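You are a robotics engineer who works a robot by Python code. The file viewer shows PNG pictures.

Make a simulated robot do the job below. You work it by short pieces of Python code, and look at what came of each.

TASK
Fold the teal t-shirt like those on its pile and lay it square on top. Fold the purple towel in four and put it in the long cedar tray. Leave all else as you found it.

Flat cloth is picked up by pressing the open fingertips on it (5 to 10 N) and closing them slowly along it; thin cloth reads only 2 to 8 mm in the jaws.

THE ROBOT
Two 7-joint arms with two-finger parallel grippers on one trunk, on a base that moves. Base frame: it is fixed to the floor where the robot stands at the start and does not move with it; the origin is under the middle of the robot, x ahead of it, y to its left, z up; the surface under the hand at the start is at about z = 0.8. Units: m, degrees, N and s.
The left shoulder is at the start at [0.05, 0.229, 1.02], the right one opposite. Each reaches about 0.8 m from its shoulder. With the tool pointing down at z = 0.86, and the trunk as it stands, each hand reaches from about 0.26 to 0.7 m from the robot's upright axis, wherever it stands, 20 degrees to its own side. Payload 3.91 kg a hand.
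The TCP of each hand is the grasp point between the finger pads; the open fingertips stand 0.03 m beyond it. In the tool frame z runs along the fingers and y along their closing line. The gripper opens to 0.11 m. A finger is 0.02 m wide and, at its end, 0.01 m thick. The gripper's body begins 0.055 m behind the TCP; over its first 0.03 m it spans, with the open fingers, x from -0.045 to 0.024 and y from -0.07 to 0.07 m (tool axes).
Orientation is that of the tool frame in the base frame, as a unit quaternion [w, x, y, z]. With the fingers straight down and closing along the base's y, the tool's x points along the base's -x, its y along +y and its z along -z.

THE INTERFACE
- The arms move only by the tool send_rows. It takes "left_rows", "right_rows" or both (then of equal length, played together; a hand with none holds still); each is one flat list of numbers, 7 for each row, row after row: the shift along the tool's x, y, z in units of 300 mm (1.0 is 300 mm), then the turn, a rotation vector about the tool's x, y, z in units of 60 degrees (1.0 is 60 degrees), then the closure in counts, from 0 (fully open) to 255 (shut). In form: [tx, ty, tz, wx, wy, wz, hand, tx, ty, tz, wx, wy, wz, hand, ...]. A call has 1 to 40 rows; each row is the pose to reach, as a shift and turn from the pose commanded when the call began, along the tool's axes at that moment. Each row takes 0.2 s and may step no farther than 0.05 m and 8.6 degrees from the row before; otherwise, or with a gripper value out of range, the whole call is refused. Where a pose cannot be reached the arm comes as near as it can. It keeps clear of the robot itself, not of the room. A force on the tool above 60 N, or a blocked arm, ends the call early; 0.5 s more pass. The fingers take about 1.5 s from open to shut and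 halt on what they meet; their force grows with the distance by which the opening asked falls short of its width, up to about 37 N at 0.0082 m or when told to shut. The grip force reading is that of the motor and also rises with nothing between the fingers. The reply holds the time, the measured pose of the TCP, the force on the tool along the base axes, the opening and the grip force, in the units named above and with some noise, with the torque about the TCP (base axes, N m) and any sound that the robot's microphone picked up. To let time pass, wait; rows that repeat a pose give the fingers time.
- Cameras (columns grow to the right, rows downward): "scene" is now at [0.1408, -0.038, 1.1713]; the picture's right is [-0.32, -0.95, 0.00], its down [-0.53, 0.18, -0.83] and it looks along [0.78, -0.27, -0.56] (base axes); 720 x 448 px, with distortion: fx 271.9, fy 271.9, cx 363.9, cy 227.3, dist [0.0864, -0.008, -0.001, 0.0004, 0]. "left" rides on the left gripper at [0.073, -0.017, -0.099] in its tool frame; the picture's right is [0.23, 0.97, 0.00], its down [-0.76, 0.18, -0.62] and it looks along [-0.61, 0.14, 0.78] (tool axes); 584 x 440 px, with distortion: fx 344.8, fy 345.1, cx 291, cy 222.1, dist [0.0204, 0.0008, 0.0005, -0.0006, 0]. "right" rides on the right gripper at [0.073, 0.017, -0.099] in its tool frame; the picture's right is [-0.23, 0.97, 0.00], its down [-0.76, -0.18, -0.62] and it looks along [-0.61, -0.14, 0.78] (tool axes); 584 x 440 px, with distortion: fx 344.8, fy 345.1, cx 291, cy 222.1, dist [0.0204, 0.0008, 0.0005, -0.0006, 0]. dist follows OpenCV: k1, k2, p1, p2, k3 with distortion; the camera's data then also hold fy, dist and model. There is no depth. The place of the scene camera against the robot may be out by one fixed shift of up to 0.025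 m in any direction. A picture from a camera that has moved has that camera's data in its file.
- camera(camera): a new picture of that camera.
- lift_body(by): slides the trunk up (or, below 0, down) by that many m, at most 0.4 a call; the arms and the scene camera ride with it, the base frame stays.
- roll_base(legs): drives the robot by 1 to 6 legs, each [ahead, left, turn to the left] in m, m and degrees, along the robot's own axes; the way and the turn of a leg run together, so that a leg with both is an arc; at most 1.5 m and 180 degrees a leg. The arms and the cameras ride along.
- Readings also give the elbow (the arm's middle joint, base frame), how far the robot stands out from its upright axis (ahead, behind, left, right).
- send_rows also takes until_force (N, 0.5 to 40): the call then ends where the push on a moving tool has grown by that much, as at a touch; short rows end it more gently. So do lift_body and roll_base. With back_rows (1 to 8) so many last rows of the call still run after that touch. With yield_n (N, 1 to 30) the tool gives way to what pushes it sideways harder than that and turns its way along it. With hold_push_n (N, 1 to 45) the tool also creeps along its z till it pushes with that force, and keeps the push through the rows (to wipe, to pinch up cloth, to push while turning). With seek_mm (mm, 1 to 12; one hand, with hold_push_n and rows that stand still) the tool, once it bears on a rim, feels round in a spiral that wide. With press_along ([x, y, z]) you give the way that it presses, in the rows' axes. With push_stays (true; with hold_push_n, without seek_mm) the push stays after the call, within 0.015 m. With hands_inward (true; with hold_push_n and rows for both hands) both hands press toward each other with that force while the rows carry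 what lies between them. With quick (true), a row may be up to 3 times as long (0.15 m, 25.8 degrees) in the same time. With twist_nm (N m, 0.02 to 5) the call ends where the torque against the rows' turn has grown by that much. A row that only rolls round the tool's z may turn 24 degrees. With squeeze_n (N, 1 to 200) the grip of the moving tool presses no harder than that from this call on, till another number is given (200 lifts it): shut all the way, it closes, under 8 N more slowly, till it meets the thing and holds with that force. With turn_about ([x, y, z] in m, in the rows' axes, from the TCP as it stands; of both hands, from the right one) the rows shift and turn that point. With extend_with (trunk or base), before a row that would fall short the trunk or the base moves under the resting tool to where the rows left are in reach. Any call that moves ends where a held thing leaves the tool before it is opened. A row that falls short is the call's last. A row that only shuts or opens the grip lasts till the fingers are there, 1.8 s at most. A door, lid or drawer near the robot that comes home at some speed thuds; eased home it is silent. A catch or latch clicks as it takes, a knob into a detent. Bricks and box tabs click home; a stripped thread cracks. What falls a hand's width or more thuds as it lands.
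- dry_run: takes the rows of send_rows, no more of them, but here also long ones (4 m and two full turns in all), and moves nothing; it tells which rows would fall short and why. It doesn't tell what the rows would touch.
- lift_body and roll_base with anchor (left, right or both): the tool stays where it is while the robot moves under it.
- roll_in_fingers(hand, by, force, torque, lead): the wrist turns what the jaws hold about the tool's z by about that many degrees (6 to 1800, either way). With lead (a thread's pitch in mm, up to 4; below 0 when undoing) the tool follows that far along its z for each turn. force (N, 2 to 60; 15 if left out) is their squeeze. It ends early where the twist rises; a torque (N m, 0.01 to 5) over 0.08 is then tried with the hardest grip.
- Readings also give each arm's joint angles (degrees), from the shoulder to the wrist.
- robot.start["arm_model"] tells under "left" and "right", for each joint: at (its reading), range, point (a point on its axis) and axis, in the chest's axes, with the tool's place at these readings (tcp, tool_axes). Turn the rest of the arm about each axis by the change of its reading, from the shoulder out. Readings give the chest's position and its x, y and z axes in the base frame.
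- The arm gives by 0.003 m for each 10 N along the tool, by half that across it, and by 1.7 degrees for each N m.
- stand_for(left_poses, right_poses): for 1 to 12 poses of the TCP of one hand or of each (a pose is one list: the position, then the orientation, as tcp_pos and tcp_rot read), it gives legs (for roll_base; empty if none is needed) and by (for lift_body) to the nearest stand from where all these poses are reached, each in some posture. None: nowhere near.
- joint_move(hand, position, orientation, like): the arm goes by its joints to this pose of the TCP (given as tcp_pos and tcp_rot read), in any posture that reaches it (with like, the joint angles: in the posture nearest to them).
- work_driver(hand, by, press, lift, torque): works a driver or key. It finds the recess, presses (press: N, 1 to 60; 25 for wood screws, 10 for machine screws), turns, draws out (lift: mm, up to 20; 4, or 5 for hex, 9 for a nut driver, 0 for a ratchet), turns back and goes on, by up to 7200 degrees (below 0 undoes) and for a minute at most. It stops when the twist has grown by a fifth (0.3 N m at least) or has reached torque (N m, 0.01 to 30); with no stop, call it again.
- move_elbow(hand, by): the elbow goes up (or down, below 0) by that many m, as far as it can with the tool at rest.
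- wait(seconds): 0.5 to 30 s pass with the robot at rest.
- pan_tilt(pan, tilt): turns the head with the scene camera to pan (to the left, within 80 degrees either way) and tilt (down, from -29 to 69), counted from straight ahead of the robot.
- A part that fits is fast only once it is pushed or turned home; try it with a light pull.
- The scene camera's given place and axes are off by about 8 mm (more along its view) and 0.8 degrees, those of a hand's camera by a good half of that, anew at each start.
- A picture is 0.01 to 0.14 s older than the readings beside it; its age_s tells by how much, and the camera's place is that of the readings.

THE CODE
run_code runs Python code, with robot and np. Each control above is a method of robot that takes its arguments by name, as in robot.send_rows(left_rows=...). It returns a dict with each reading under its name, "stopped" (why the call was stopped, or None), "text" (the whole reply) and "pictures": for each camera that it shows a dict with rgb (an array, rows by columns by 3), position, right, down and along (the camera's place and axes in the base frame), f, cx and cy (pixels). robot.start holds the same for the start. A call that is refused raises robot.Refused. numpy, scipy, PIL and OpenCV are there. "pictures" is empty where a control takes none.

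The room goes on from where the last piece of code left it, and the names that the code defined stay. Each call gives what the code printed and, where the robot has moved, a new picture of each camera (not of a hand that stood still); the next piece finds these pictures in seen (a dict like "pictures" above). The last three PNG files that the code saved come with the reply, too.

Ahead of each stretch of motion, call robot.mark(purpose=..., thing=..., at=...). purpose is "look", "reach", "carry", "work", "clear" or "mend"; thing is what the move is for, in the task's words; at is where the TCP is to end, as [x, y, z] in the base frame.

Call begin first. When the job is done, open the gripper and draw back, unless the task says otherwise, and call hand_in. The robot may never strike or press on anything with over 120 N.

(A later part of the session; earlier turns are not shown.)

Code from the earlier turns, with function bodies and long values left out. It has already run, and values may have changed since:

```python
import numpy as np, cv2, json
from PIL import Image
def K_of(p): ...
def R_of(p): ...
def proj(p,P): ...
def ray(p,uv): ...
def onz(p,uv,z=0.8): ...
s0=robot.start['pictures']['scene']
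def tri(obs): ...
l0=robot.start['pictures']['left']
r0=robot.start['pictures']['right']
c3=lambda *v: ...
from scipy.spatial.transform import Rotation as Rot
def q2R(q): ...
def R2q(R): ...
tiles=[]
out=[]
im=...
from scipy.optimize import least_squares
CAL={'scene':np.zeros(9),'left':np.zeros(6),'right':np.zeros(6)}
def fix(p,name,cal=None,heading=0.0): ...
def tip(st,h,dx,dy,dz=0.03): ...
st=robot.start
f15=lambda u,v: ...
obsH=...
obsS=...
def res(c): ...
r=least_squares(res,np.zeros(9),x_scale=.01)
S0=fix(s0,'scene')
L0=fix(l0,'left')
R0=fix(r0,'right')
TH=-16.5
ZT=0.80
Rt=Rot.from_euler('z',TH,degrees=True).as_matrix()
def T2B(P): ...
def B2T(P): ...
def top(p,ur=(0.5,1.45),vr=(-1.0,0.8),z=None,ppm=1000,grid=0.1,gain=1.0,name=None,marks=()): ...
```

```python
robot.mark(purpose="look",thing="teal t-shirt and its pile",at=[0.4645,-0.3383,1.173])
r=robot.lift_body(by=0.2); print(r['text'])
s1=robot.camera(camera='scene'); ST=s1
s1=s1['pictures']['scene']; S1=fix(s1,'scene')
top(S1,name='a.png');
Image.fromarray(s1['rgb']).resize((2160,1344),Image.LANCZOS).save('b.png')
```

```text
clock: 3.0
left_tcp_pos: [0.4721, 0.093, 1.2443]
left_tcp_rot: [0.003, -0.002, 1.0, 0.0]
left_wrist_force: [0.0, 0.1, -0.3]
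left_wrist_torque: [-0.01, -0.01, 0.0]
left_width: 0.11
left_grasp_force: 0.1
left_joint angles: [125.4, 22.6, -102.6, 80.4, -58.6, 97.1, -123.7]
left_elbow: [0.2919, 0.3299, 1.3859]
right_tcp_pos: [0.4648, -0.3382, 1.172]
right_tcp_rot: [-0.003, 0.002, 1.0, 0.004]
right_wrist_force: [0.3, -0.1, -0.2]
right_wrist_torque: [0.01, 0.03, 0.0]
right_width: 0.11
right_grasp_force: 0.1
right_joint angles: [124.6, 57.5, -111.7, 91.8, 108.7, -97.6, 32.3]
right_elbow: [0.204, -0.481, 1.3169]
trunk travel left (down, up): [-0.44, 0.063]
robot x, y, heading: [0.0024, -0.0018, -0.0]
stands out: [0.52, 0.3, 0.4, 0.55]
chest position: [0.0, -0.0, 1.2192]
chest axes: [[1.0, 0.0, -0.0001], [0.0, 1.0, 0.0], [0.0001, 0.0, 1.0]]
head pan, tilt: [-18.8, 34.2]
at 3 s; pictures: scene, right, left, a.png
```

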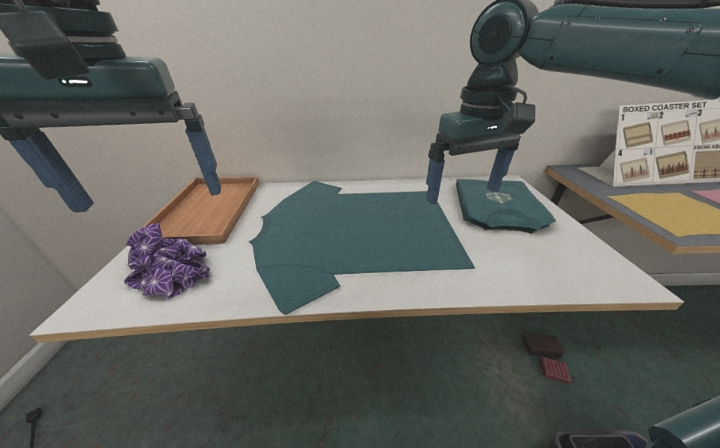

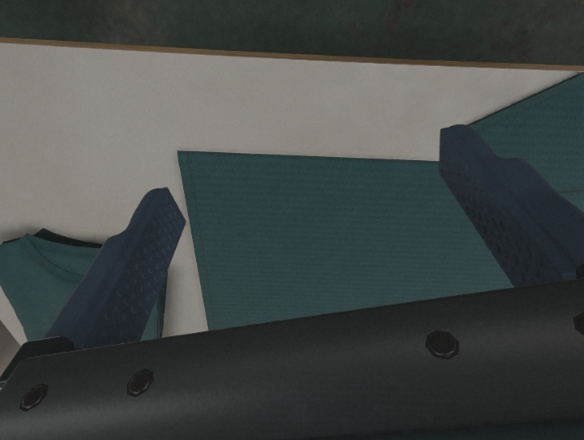

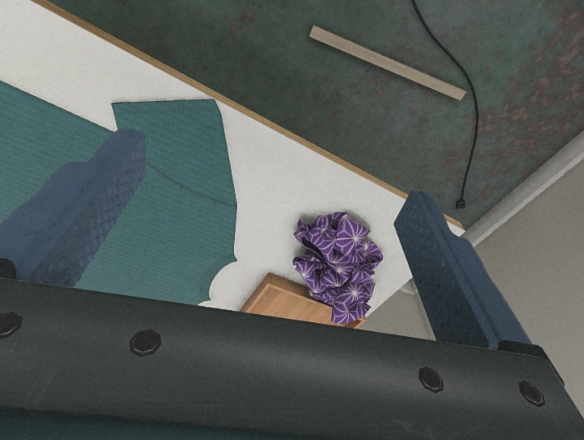

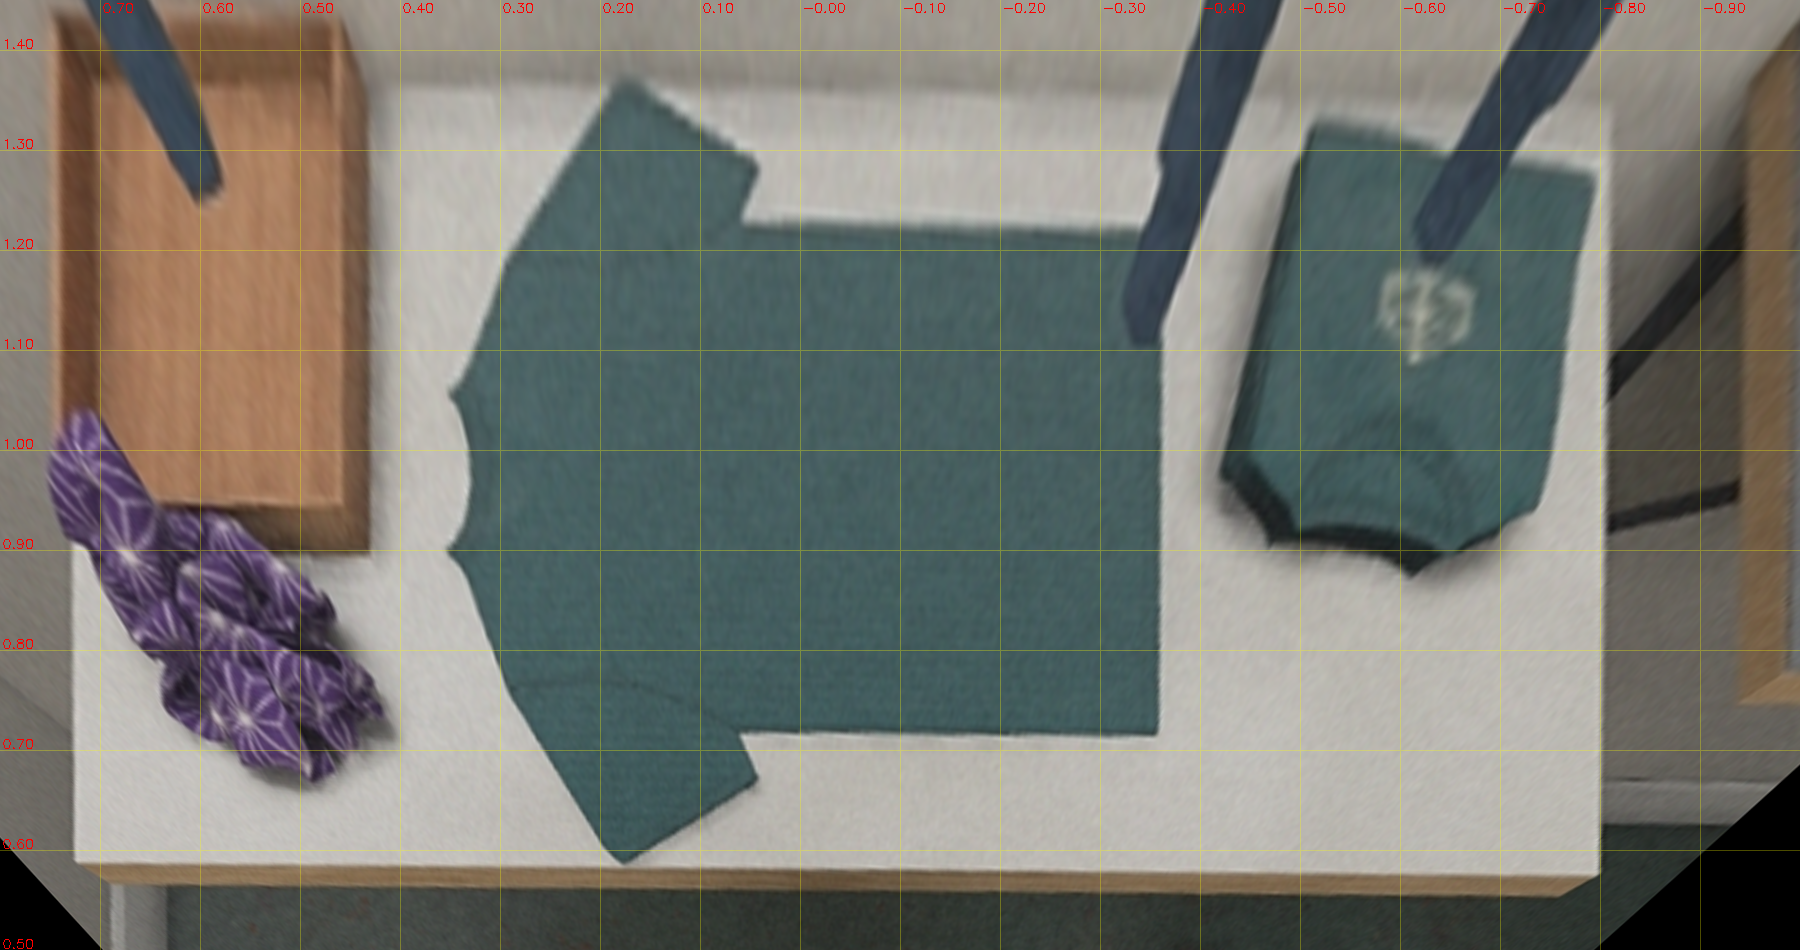

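View /workdir/runs/start0/b.png

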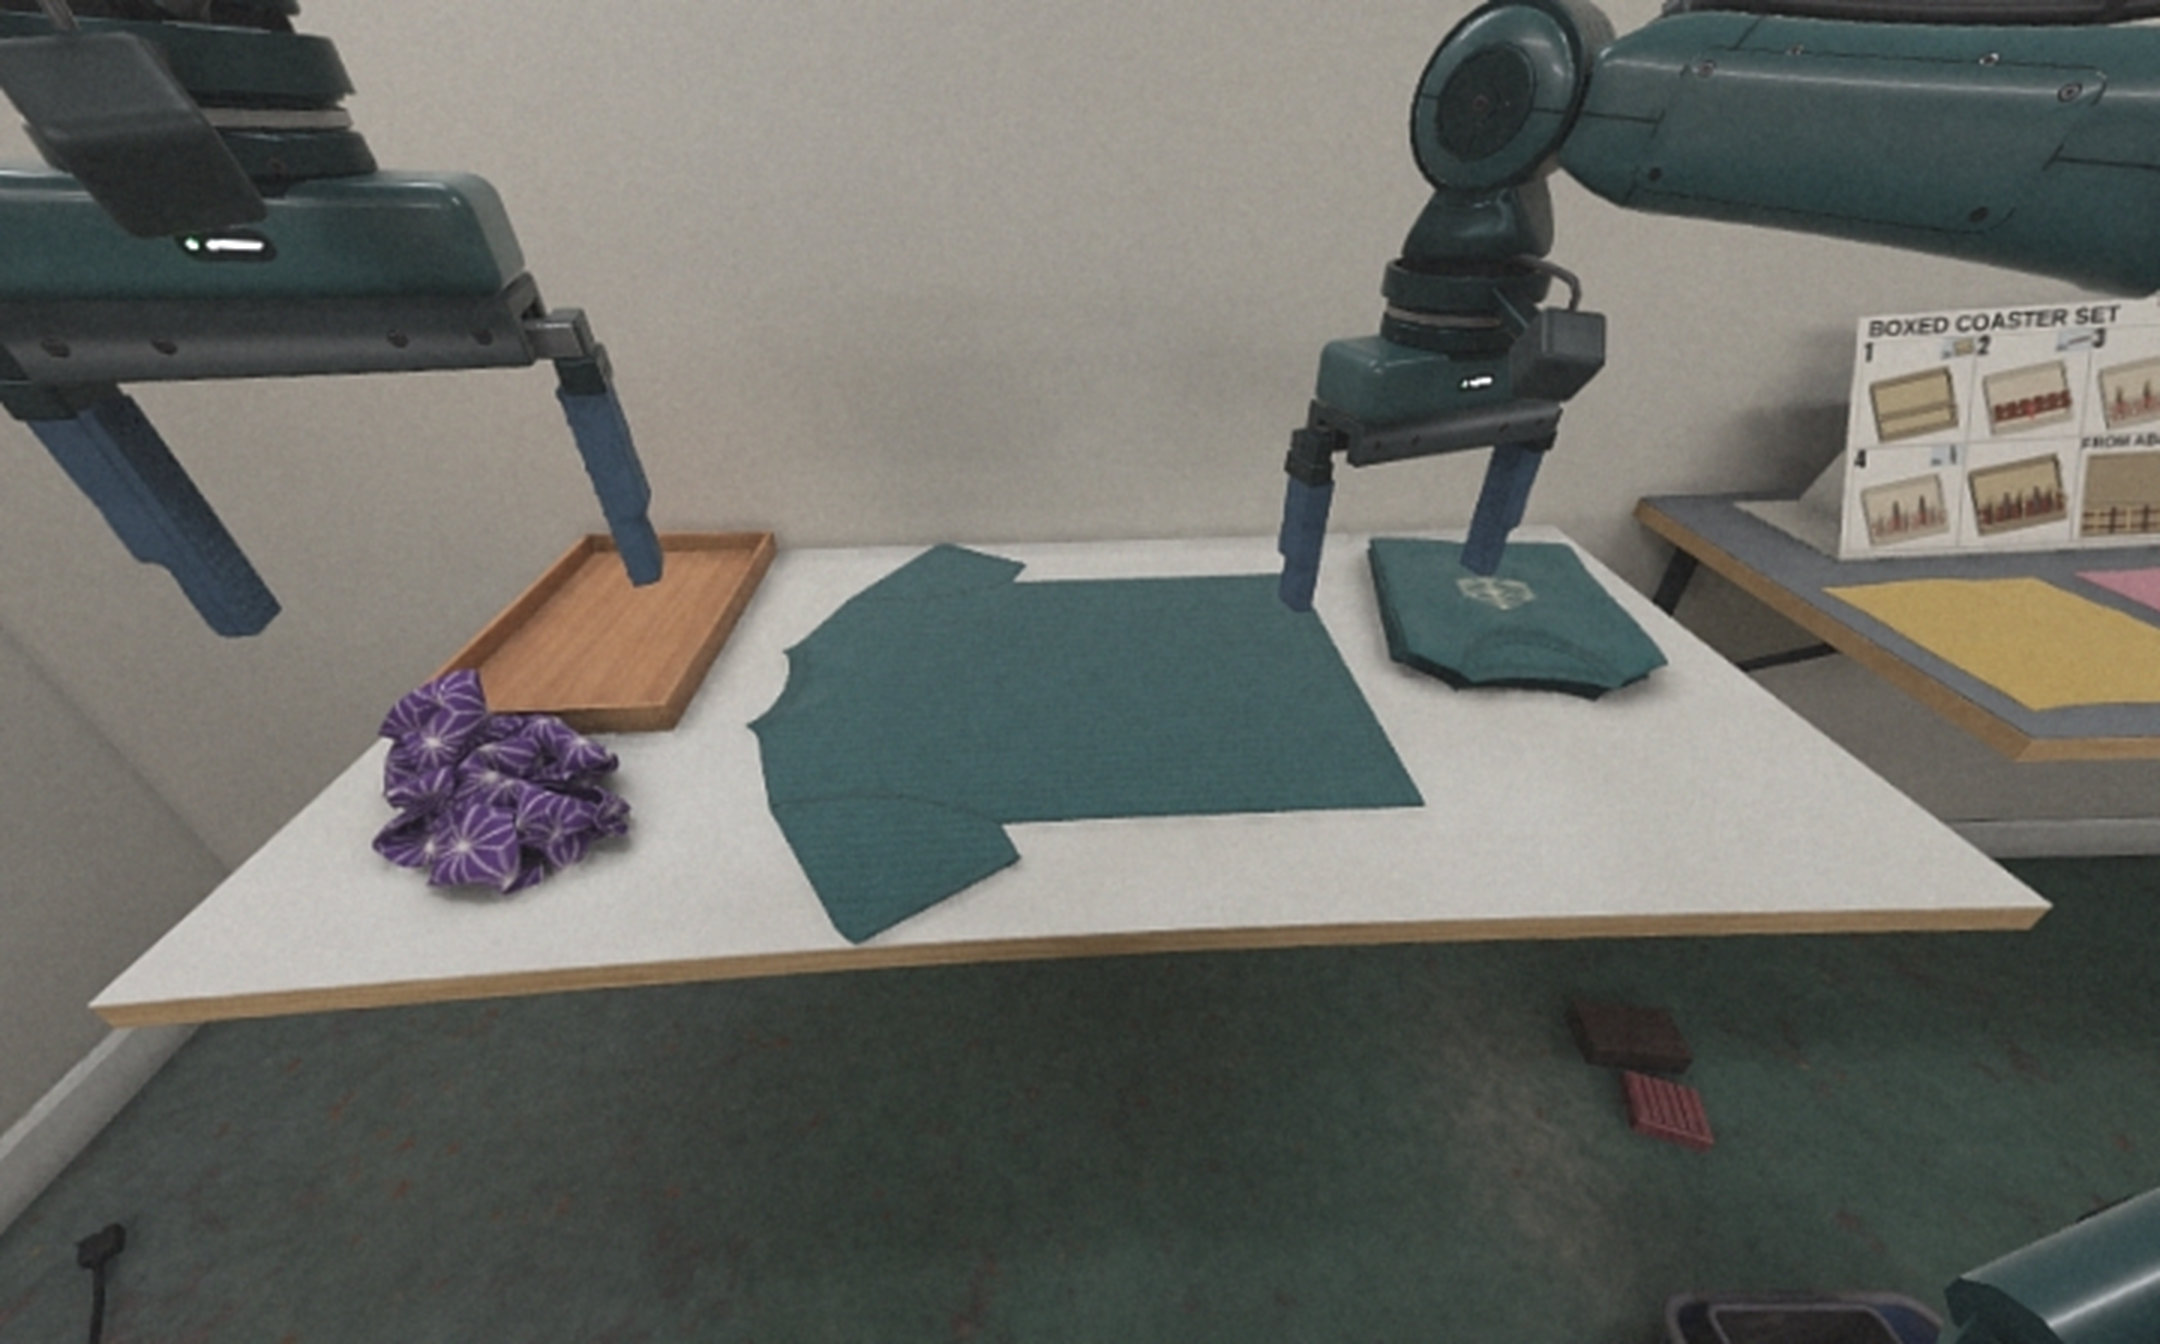

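```python
l1=seen['left']; r1=seen['right']
def avg(cam,n=6):
    ps=[robot.camera(camera=cam)['pictures'][cam] for i in range(n)]
    p=dict(ps[-1]); p['rgb']=np.mean([q['rgb'].astype(float) for q in ps],0).round().astype(np.uint8); return p
def crop(p,box,k,name=None,gain=1.0,tick=10):
    x0,y0,x1,y1=box
    im=cv2.resize(p['rgb'][y0:y1,x0:x1],None,fx=k,fy=k,interpolation=cv2.INTER_CUBIC)
    im=np.clip(im.astype(float)*gain,0,255).astype(np.uint8)
    if name: Image.fromarray(im).save(name)
    return im
crop(r1,(0,0,584,440),3,'c.png',gain=1.6); crop(l1,(0,0,584,440),3,'d.png');
crop(s1,(440,160,580,250),12,'e.png',gain=1.4);
```

```text
at 3 s; pictures: c.png, d.png, e.png
```

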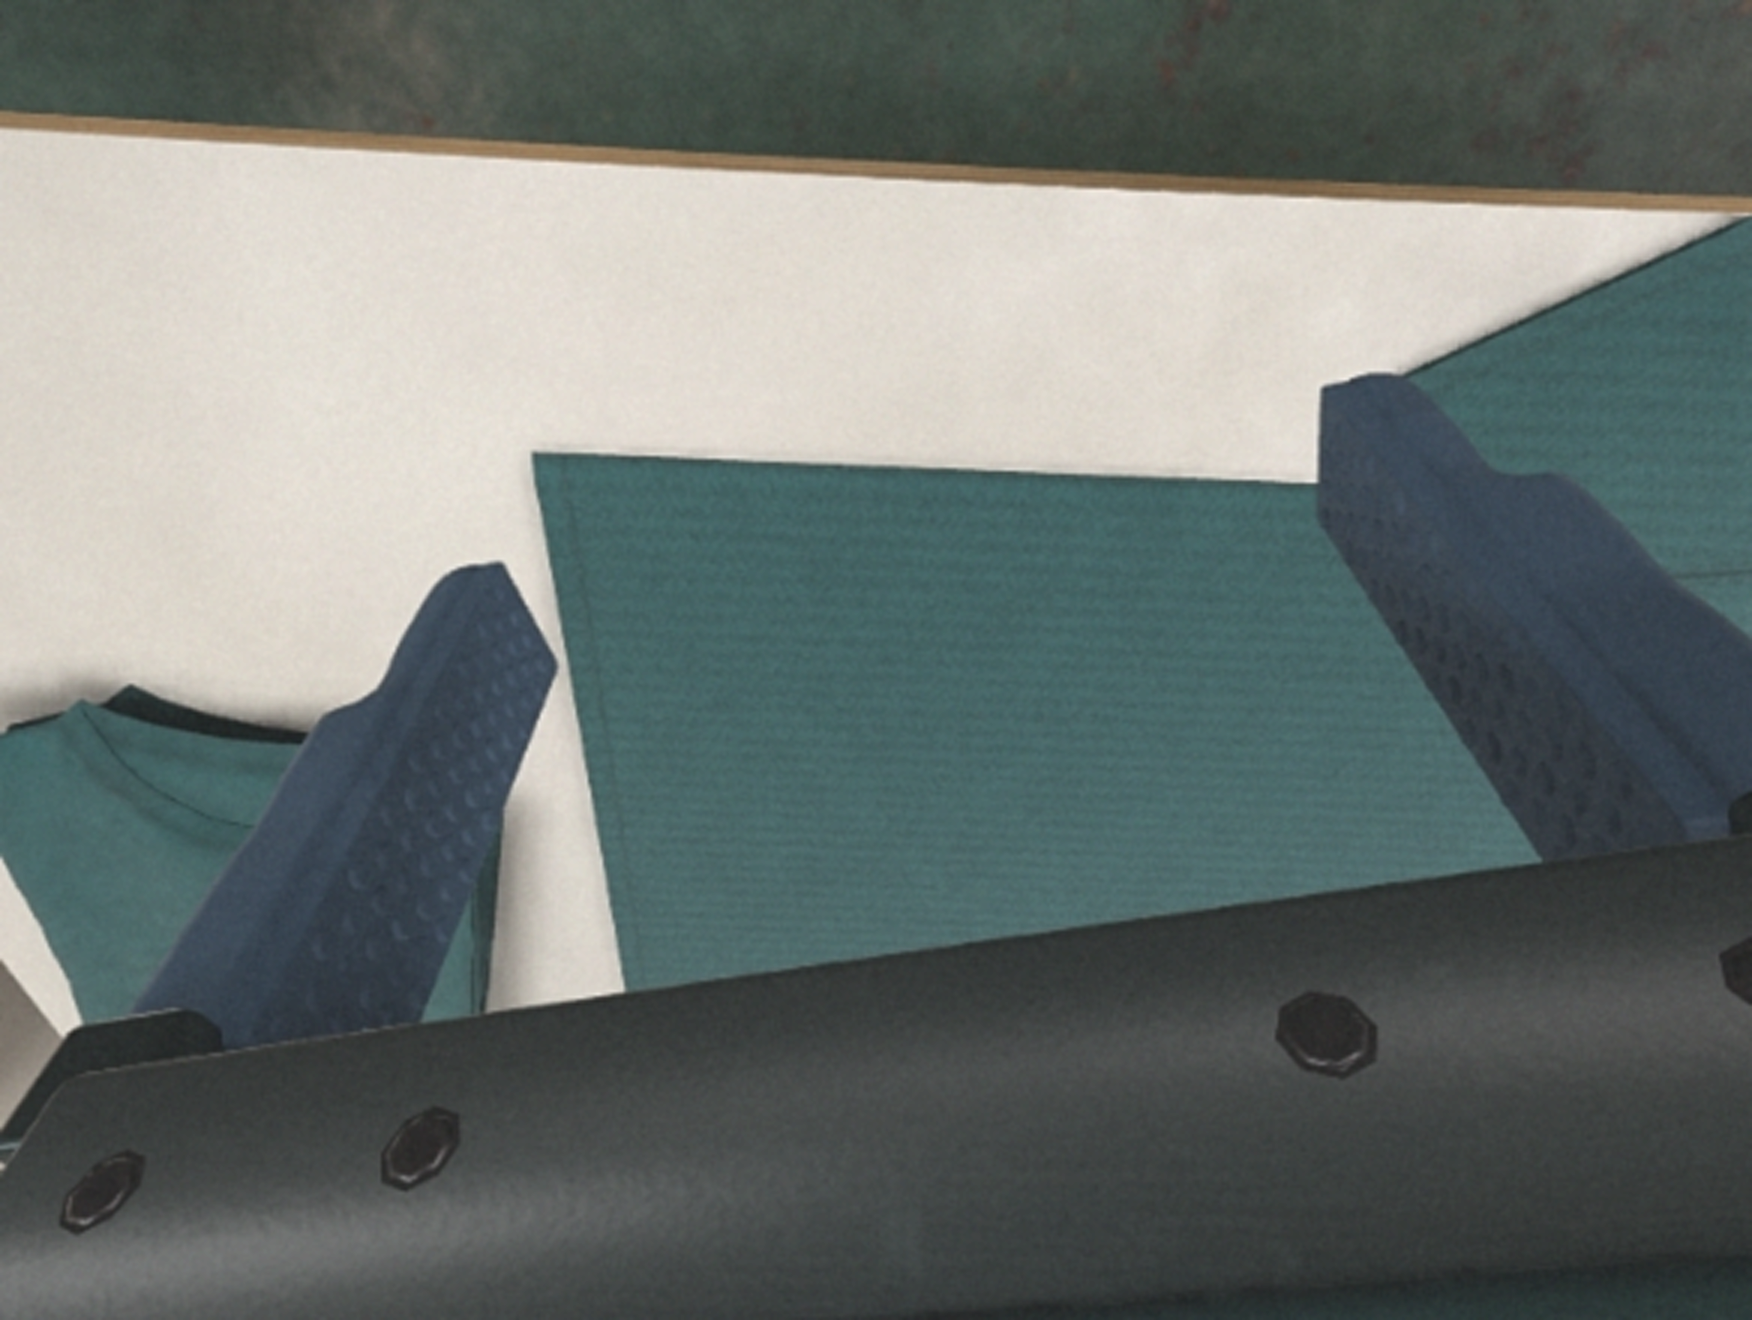

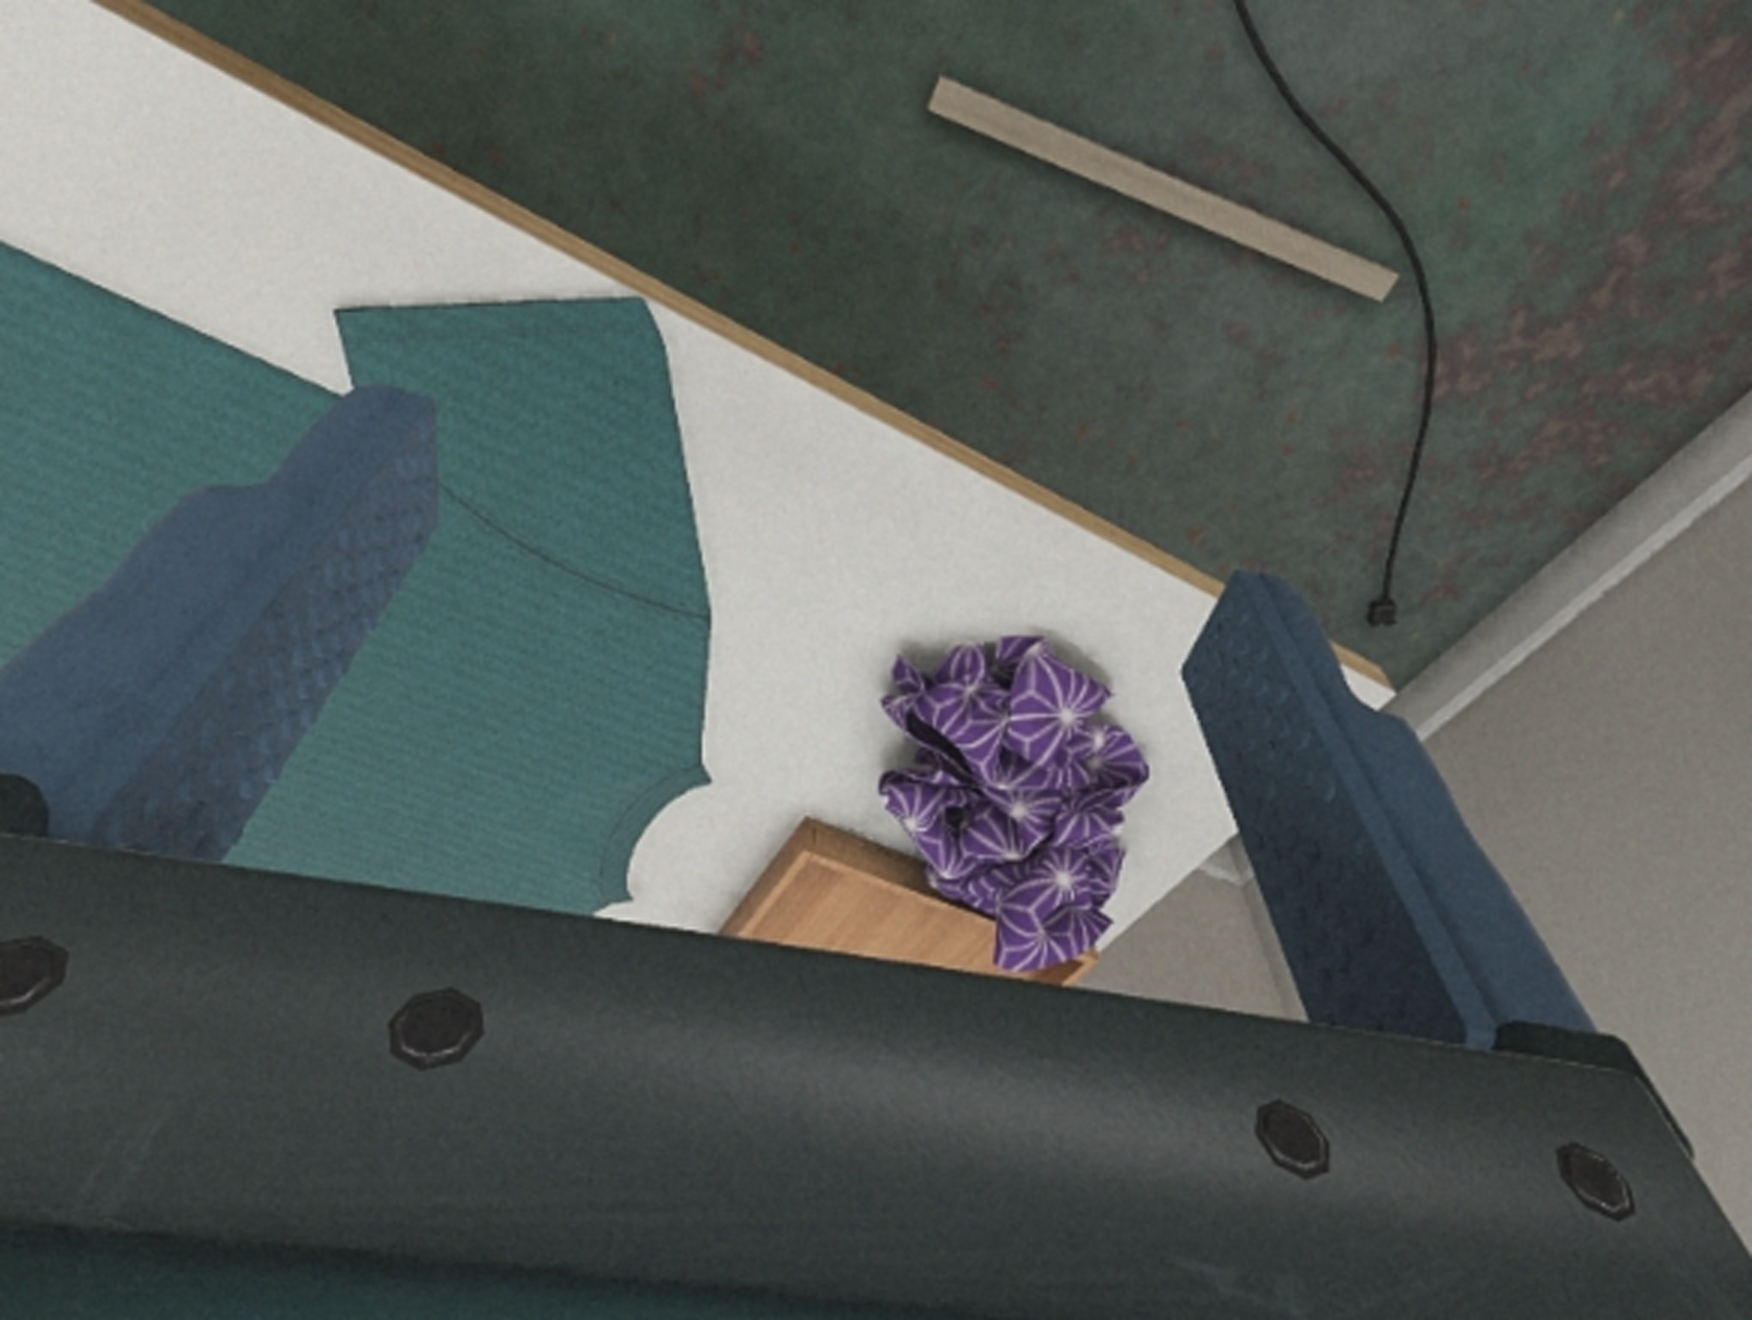

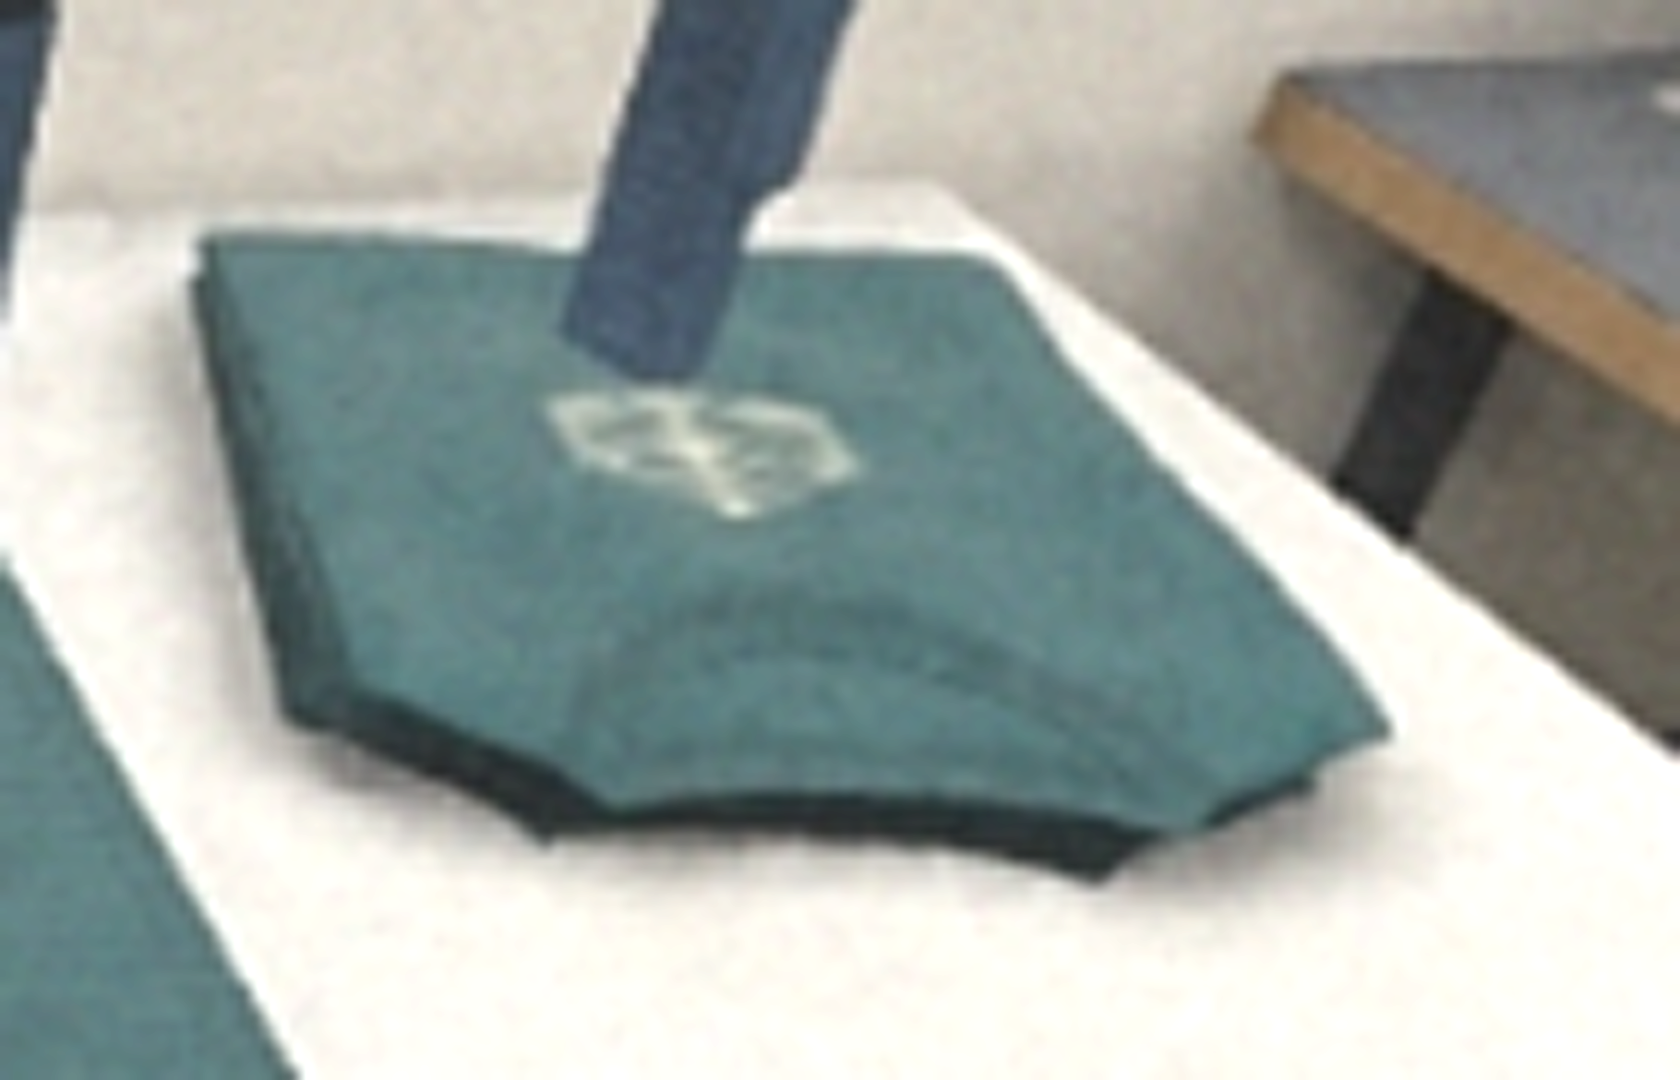

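```python
V={'s0':(s0,'scene'),'s1':(s1,'scene'),'l0':(l0,'left'),'l1':(l1,'left'),'r0':(r0,'right'),'r1':(r1,'right')}
O={'hemN':{'s0':c3(1478,631),'s1':c3(1425,805),'r1':c3(532,452)},
'pitN':{'s0':c3(986,650),'s1':c3(1001,824)},
'slvN1':{'s0':c3(1006,682),'s1':c3(1020,857),'l1':c3(334,310),'l0':(37,168)},
'slvN2':{'s0':c3(806,757),'s1':c3(856,942),'l1':c3(643,297),'l0':(183,162)},
'shN':{'s0':c3(716,635),'s1':c3(771,806),'l1':c3(711,618),'l0':(219,286)},
'neckN':{'s0':c3(696,564),'s1':c3(747,724),'l1':c3(712,782)},
'neckF':{'s0':c3(744,501),'s1':c3(783,652),'l1':c3(633,902)},
'slvF1':{'s0':c3(1019,432),'s1':c3(1026,565)},
'pitF':{'s0':c3(1005,447),'s1':c3(1014,581)},
'slvF2':{'s0':c3(930,416),'s1':c3(942,544)},
'tray1':{'s0':c3(608,567),'s1':c3(675,729),'l1':c3(807,817)},
'pb':{'s0':c3(1670,538),'s1':c3(1596,699),'r1':c3(131,684)},
'pshR':{'s0':c3(1754,492),'s1':c3(1668,662)},
'pnR':{'s0':c3(1695,523),'s1':c3(1616,689),'r1':c3(82,700)}}
edge=[('s0',c3(0,805)),('s0',c3(2159,715)),('s1',c3(88,1005)),('s1',c3(2053,905)),('r1',c3(0,128)),('r1',c3(1700,212)),('l1',c3(95,2)),('l1',c3(1215,598))]
names=list(O)
X0=np.array([onz(fix(*V[list(O[n])[0]]),O[n][list(O[n])[0]])[0] for n in names])
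flat=[i for i,n in enumerate(names) if n[0]!='p' or n.startswith('pit')]
def res(x):
    cal={'scene':x[:9],'left':x[9:15],'right':x[15:21]}; zt,th,d=x[21:24]; X=x[24:].reshape(-1,3)
    C={k:fix(p,n,cal[n]) for k,(p,n) in V.items()}
    o=[]
    for i,n in enumerate(names):
        for k,uv in O[n].items(): o.append((proj(C[k],X[i])-uv)/(0.6 if k[0]=='s' else 1.5))
    o.append(np.array([X[i,2]-zt-(0 if names[i]=='tray1' else 0.003) for i in flat])/0.002)
    o.append(np.array([onz(C[k],uv,zt)[0,:2]@[np.cos(th),np.sin(th)]-d for k,uv in edge])/0.003)
    for h in('left','right'):
        o+= [(proj(C[h[0]+'0'],tip(st,h,*dd))-uv)/2 for dd,uv in obsH[h]]; c=cal[h]; o+=[c[:3]/0.004,c[3:]/np.radians(.4)]
    o+=[(proj(C['s0'],P)-uv)/2.5 for P,uv in obsS]; c=cal['scene']; o+=[c[:3]/np.array([.004,.004,.007]),c[3:6]/np.radians(.6),c[6:]/.012]
    o.append([(zt-0.8)/0.01])
    return np.concatenate(o)
x0=np.r_[CAL['scene'],CAL['left'],CAL['right'],0.8,np.radians(-16.5),0.578,X0.ravel()]
r=least_squares(res,x0,x_scale=.01); x=r.x
print(r.cost,len(r.fun)); print(x[:9].round(4),x[9:15].round(4),x[15:21].round(4),x[21],np.degrees(x[22]),x[23])
CAL={'scene':x[:9],'left':x[9:15],'right':x[15:21]}
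TH=round(np.degrees(x[22]),1); Rt=Rot.from_euler('z',TH,degrees=True).as_matrix(); ZT=x[21]
for n,P in zip(names,x[24:].reshape(-1,3)): print(n,B2T(P).round(3))
S1=fix(s1,'scene')
e12=lambda u,v:(np.array([u,v])+.5)/12-.5+[440,160]
zp=x[24:].reshape(-1,3)[names.index('pshR')][2]
print('pile top',zp,B2T(onz(S1,[e12(215,235),e12(1000,258),e12(1393,735),e12(1190,832),e12(610,808),e12(365,685)],zp)).round(3))
print('table',B2T(onz(S1,[c3(88,1005),c3(2053,905),c3(1555,526),c3(780,548)],ZT)).round(3))
top(S1,name='a.png');
```

```text
23.985435196607476 149
[ 0.0007  0.0006 -0.0028  0.0187 -0.004  -0.0128 -0.0111 -0.0025  0.0001] [ 0.0041 -0.0036  0.0032 -0.0057  0.0022 -0.0018] [-0.0047 -0.0045  0.004   0.008   0.0067 -0.0019] 0.7993096378936004 -16.310358030698136 0.5761939749763135
hemN [ 0.708 -0.355  0.803]
pitN [0.707 0.058 0.803]
slvN1 [0.663 0.04  0.802]
slvN2 [0.578 0.174 0.803]
shN [0.748 0.287 0.802]
neckN [0.882 0.347 0.802]
neckF [1.034 0.345 0.802]
slvF1 [1.254 0.041 0.802]
pitF [1.202 0.058 0.802]
slvF2 [1.334 0.172 0.802]
tray1 [0.883 0.426 0.8  ]
pb [ 0.866 -0.608  0.802]
pshR [ 0.889 -0.688  0.834]
pnR [ 0.866 -0.625  0.816]
pile top 0.8344748558404017 [[ 1.235 -0.476  0.834]
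 [ 1.189 -0.738  0.834]
 [ 0.886 -0.686  0.834]
 [ 0.845 -0.607  0.834]
 [ 0.866 -0.462  0.834]
 [ 0.932 -0.419  0.834]]
table [[ 0.578  0.721  0.799]
 [ 0.577 -0.803  0.799]
 [ 1.323 -0.797  0.799]
 [ 1.339  0.427  0.799]]
at 3 s; pictures: a.png
```

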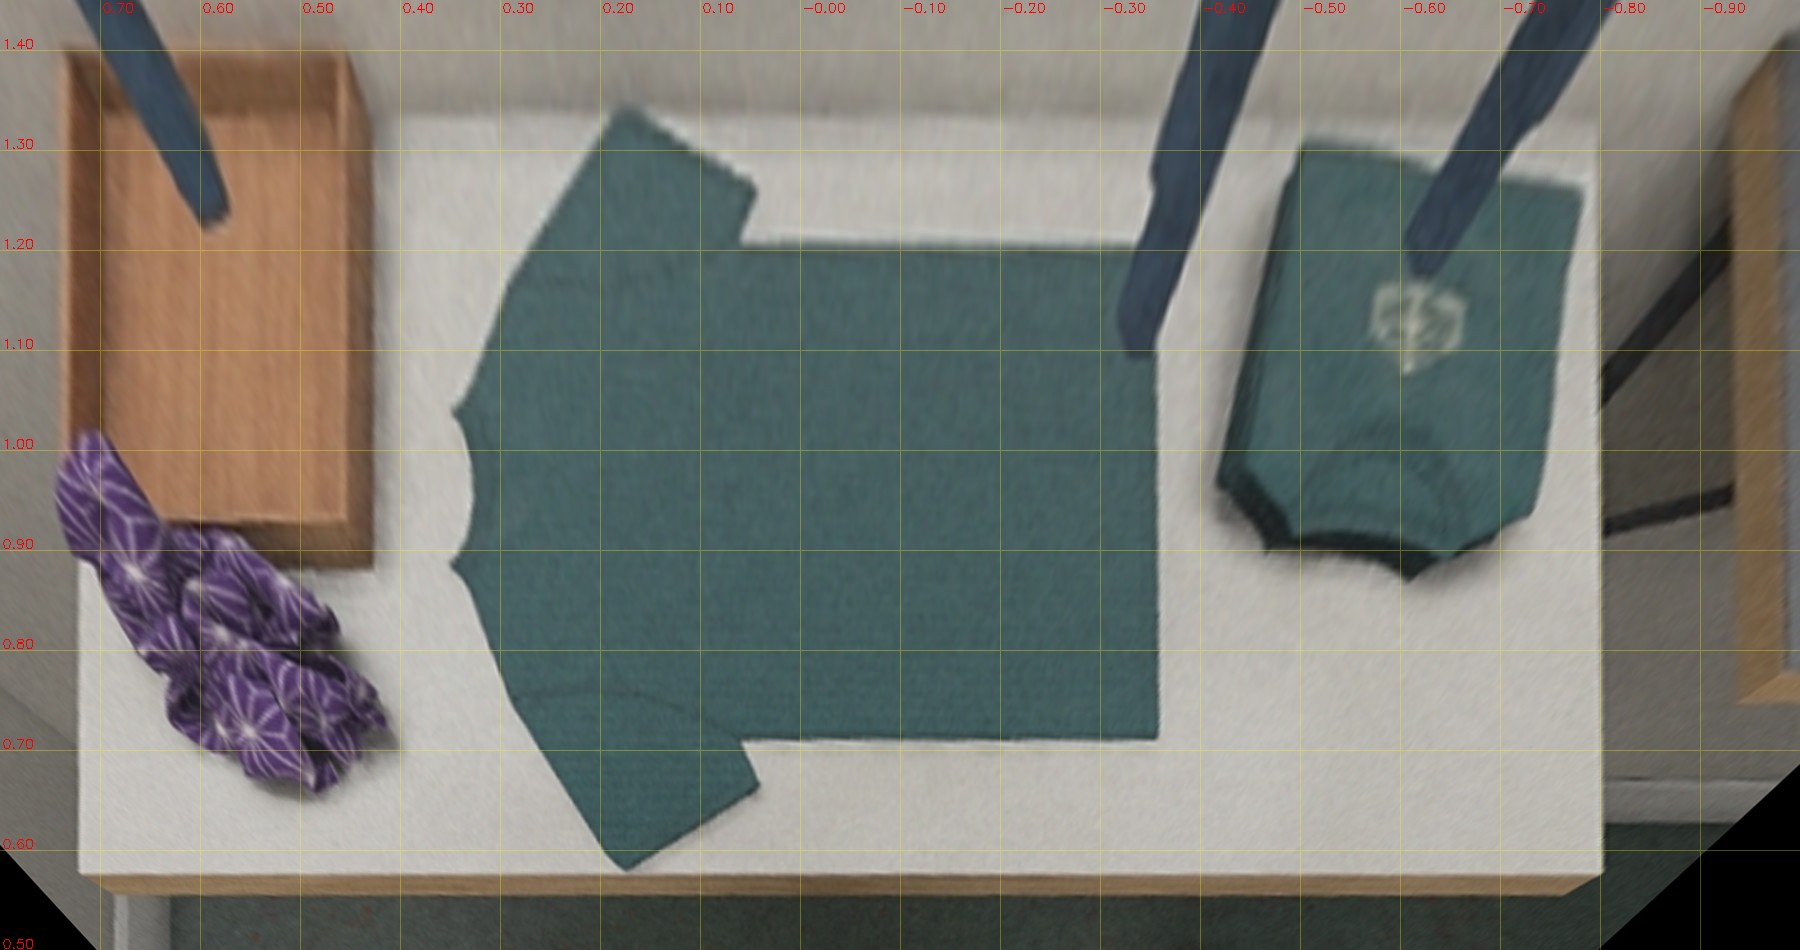

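```python
robot.mark(purpose="look",thing="floor in front of the table",at=[0.4648,-0.3382,1.172])
r=robot.pan_tilt(pan=-16,tilt=69)
s2=r['pictures'].get('scene') or robot.camera(camera='scene')['pictures']['scene']; S2=fix(s2,'scene')
print(s2['position'],s2['along'])
top(S2,ur=(-0.4,1.4),vr=(-1.3,1.3),z=0,ppm=600,gain=1.8,name='a.png');
crop(s2,(0,0,720,448),2.5,'b.png',gain=1.5);
```

```text
[ 0.0955 -0.019   1.3126] [ 0.3496 -0.0998 -0.9316]
at 4 s; pictures: scene, a.png, b.png
```

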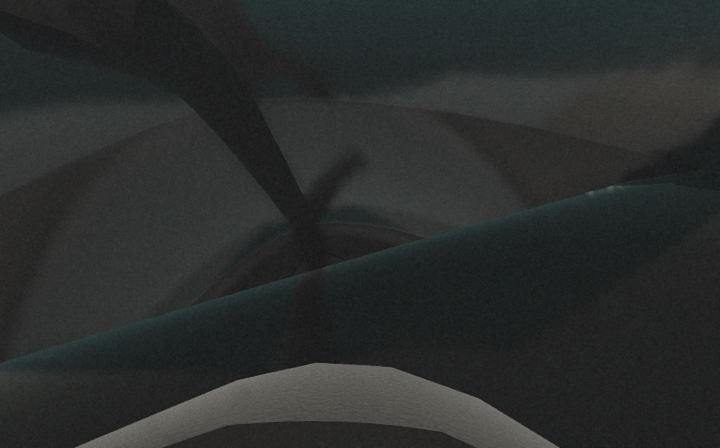

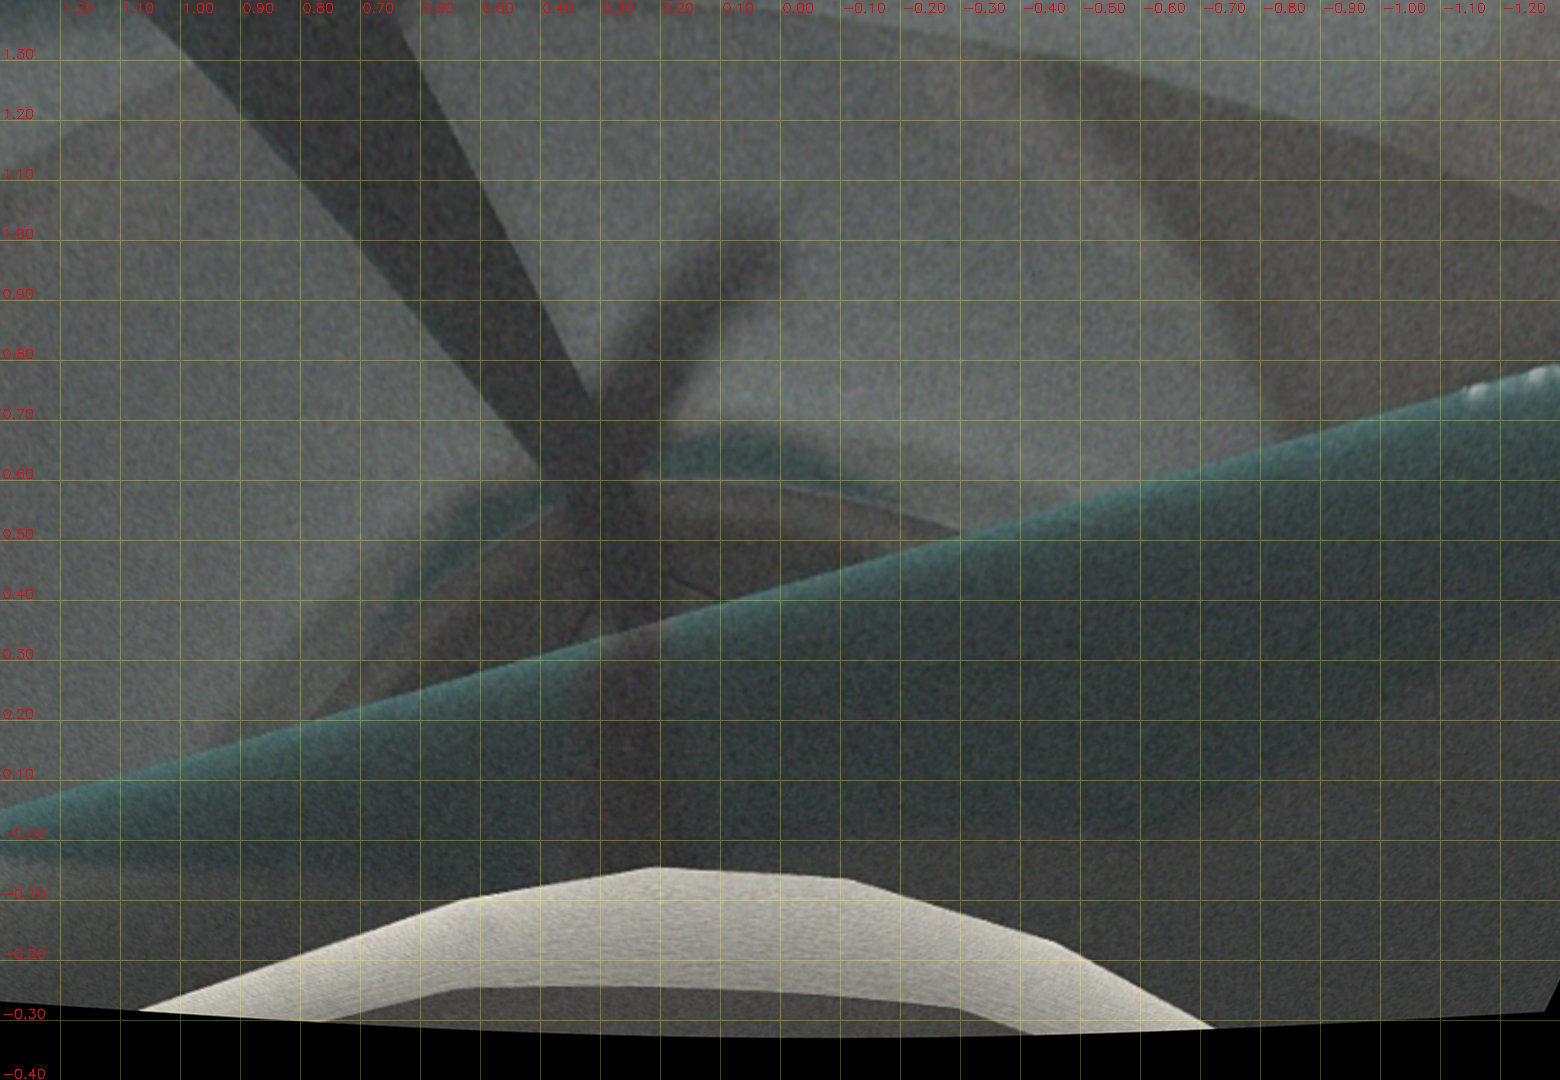

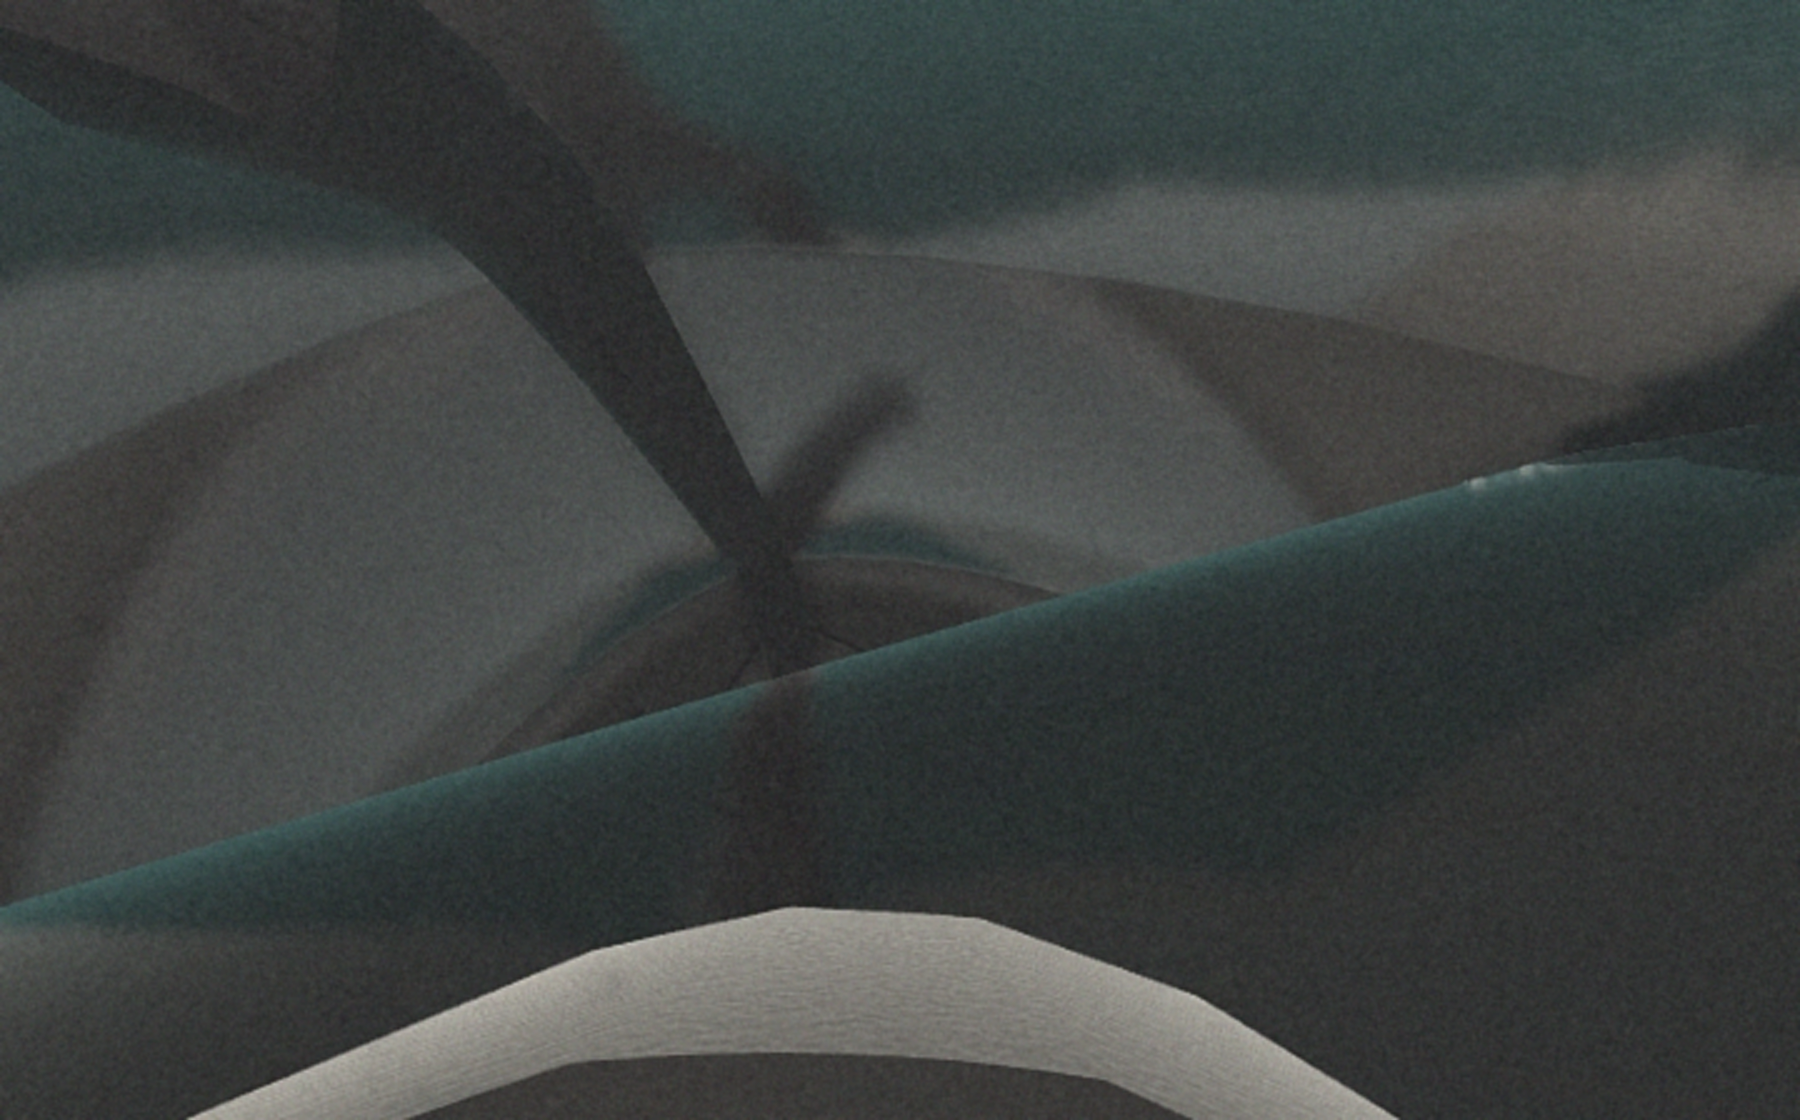

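```python
r=robot.pan_tilt(pan=-16,tilt=48)
s2=r['pictures'].get('scene') or robot.camera(camera='scene')['pictures']['scene']; S2=fix(s2,'scene')
print(s2['position'],s2['along'])
top(S2,ur=(-0.1,1.4),vr=(-1.3,1.3),z=0,ppm=600,gain=1.8,name='a.png');
```

```text
[ 0.1277 -0.0281  1.3436] [ 0.6415 -0.1832 -0.7449]
at 6 s; pictures: scene, a.png
```

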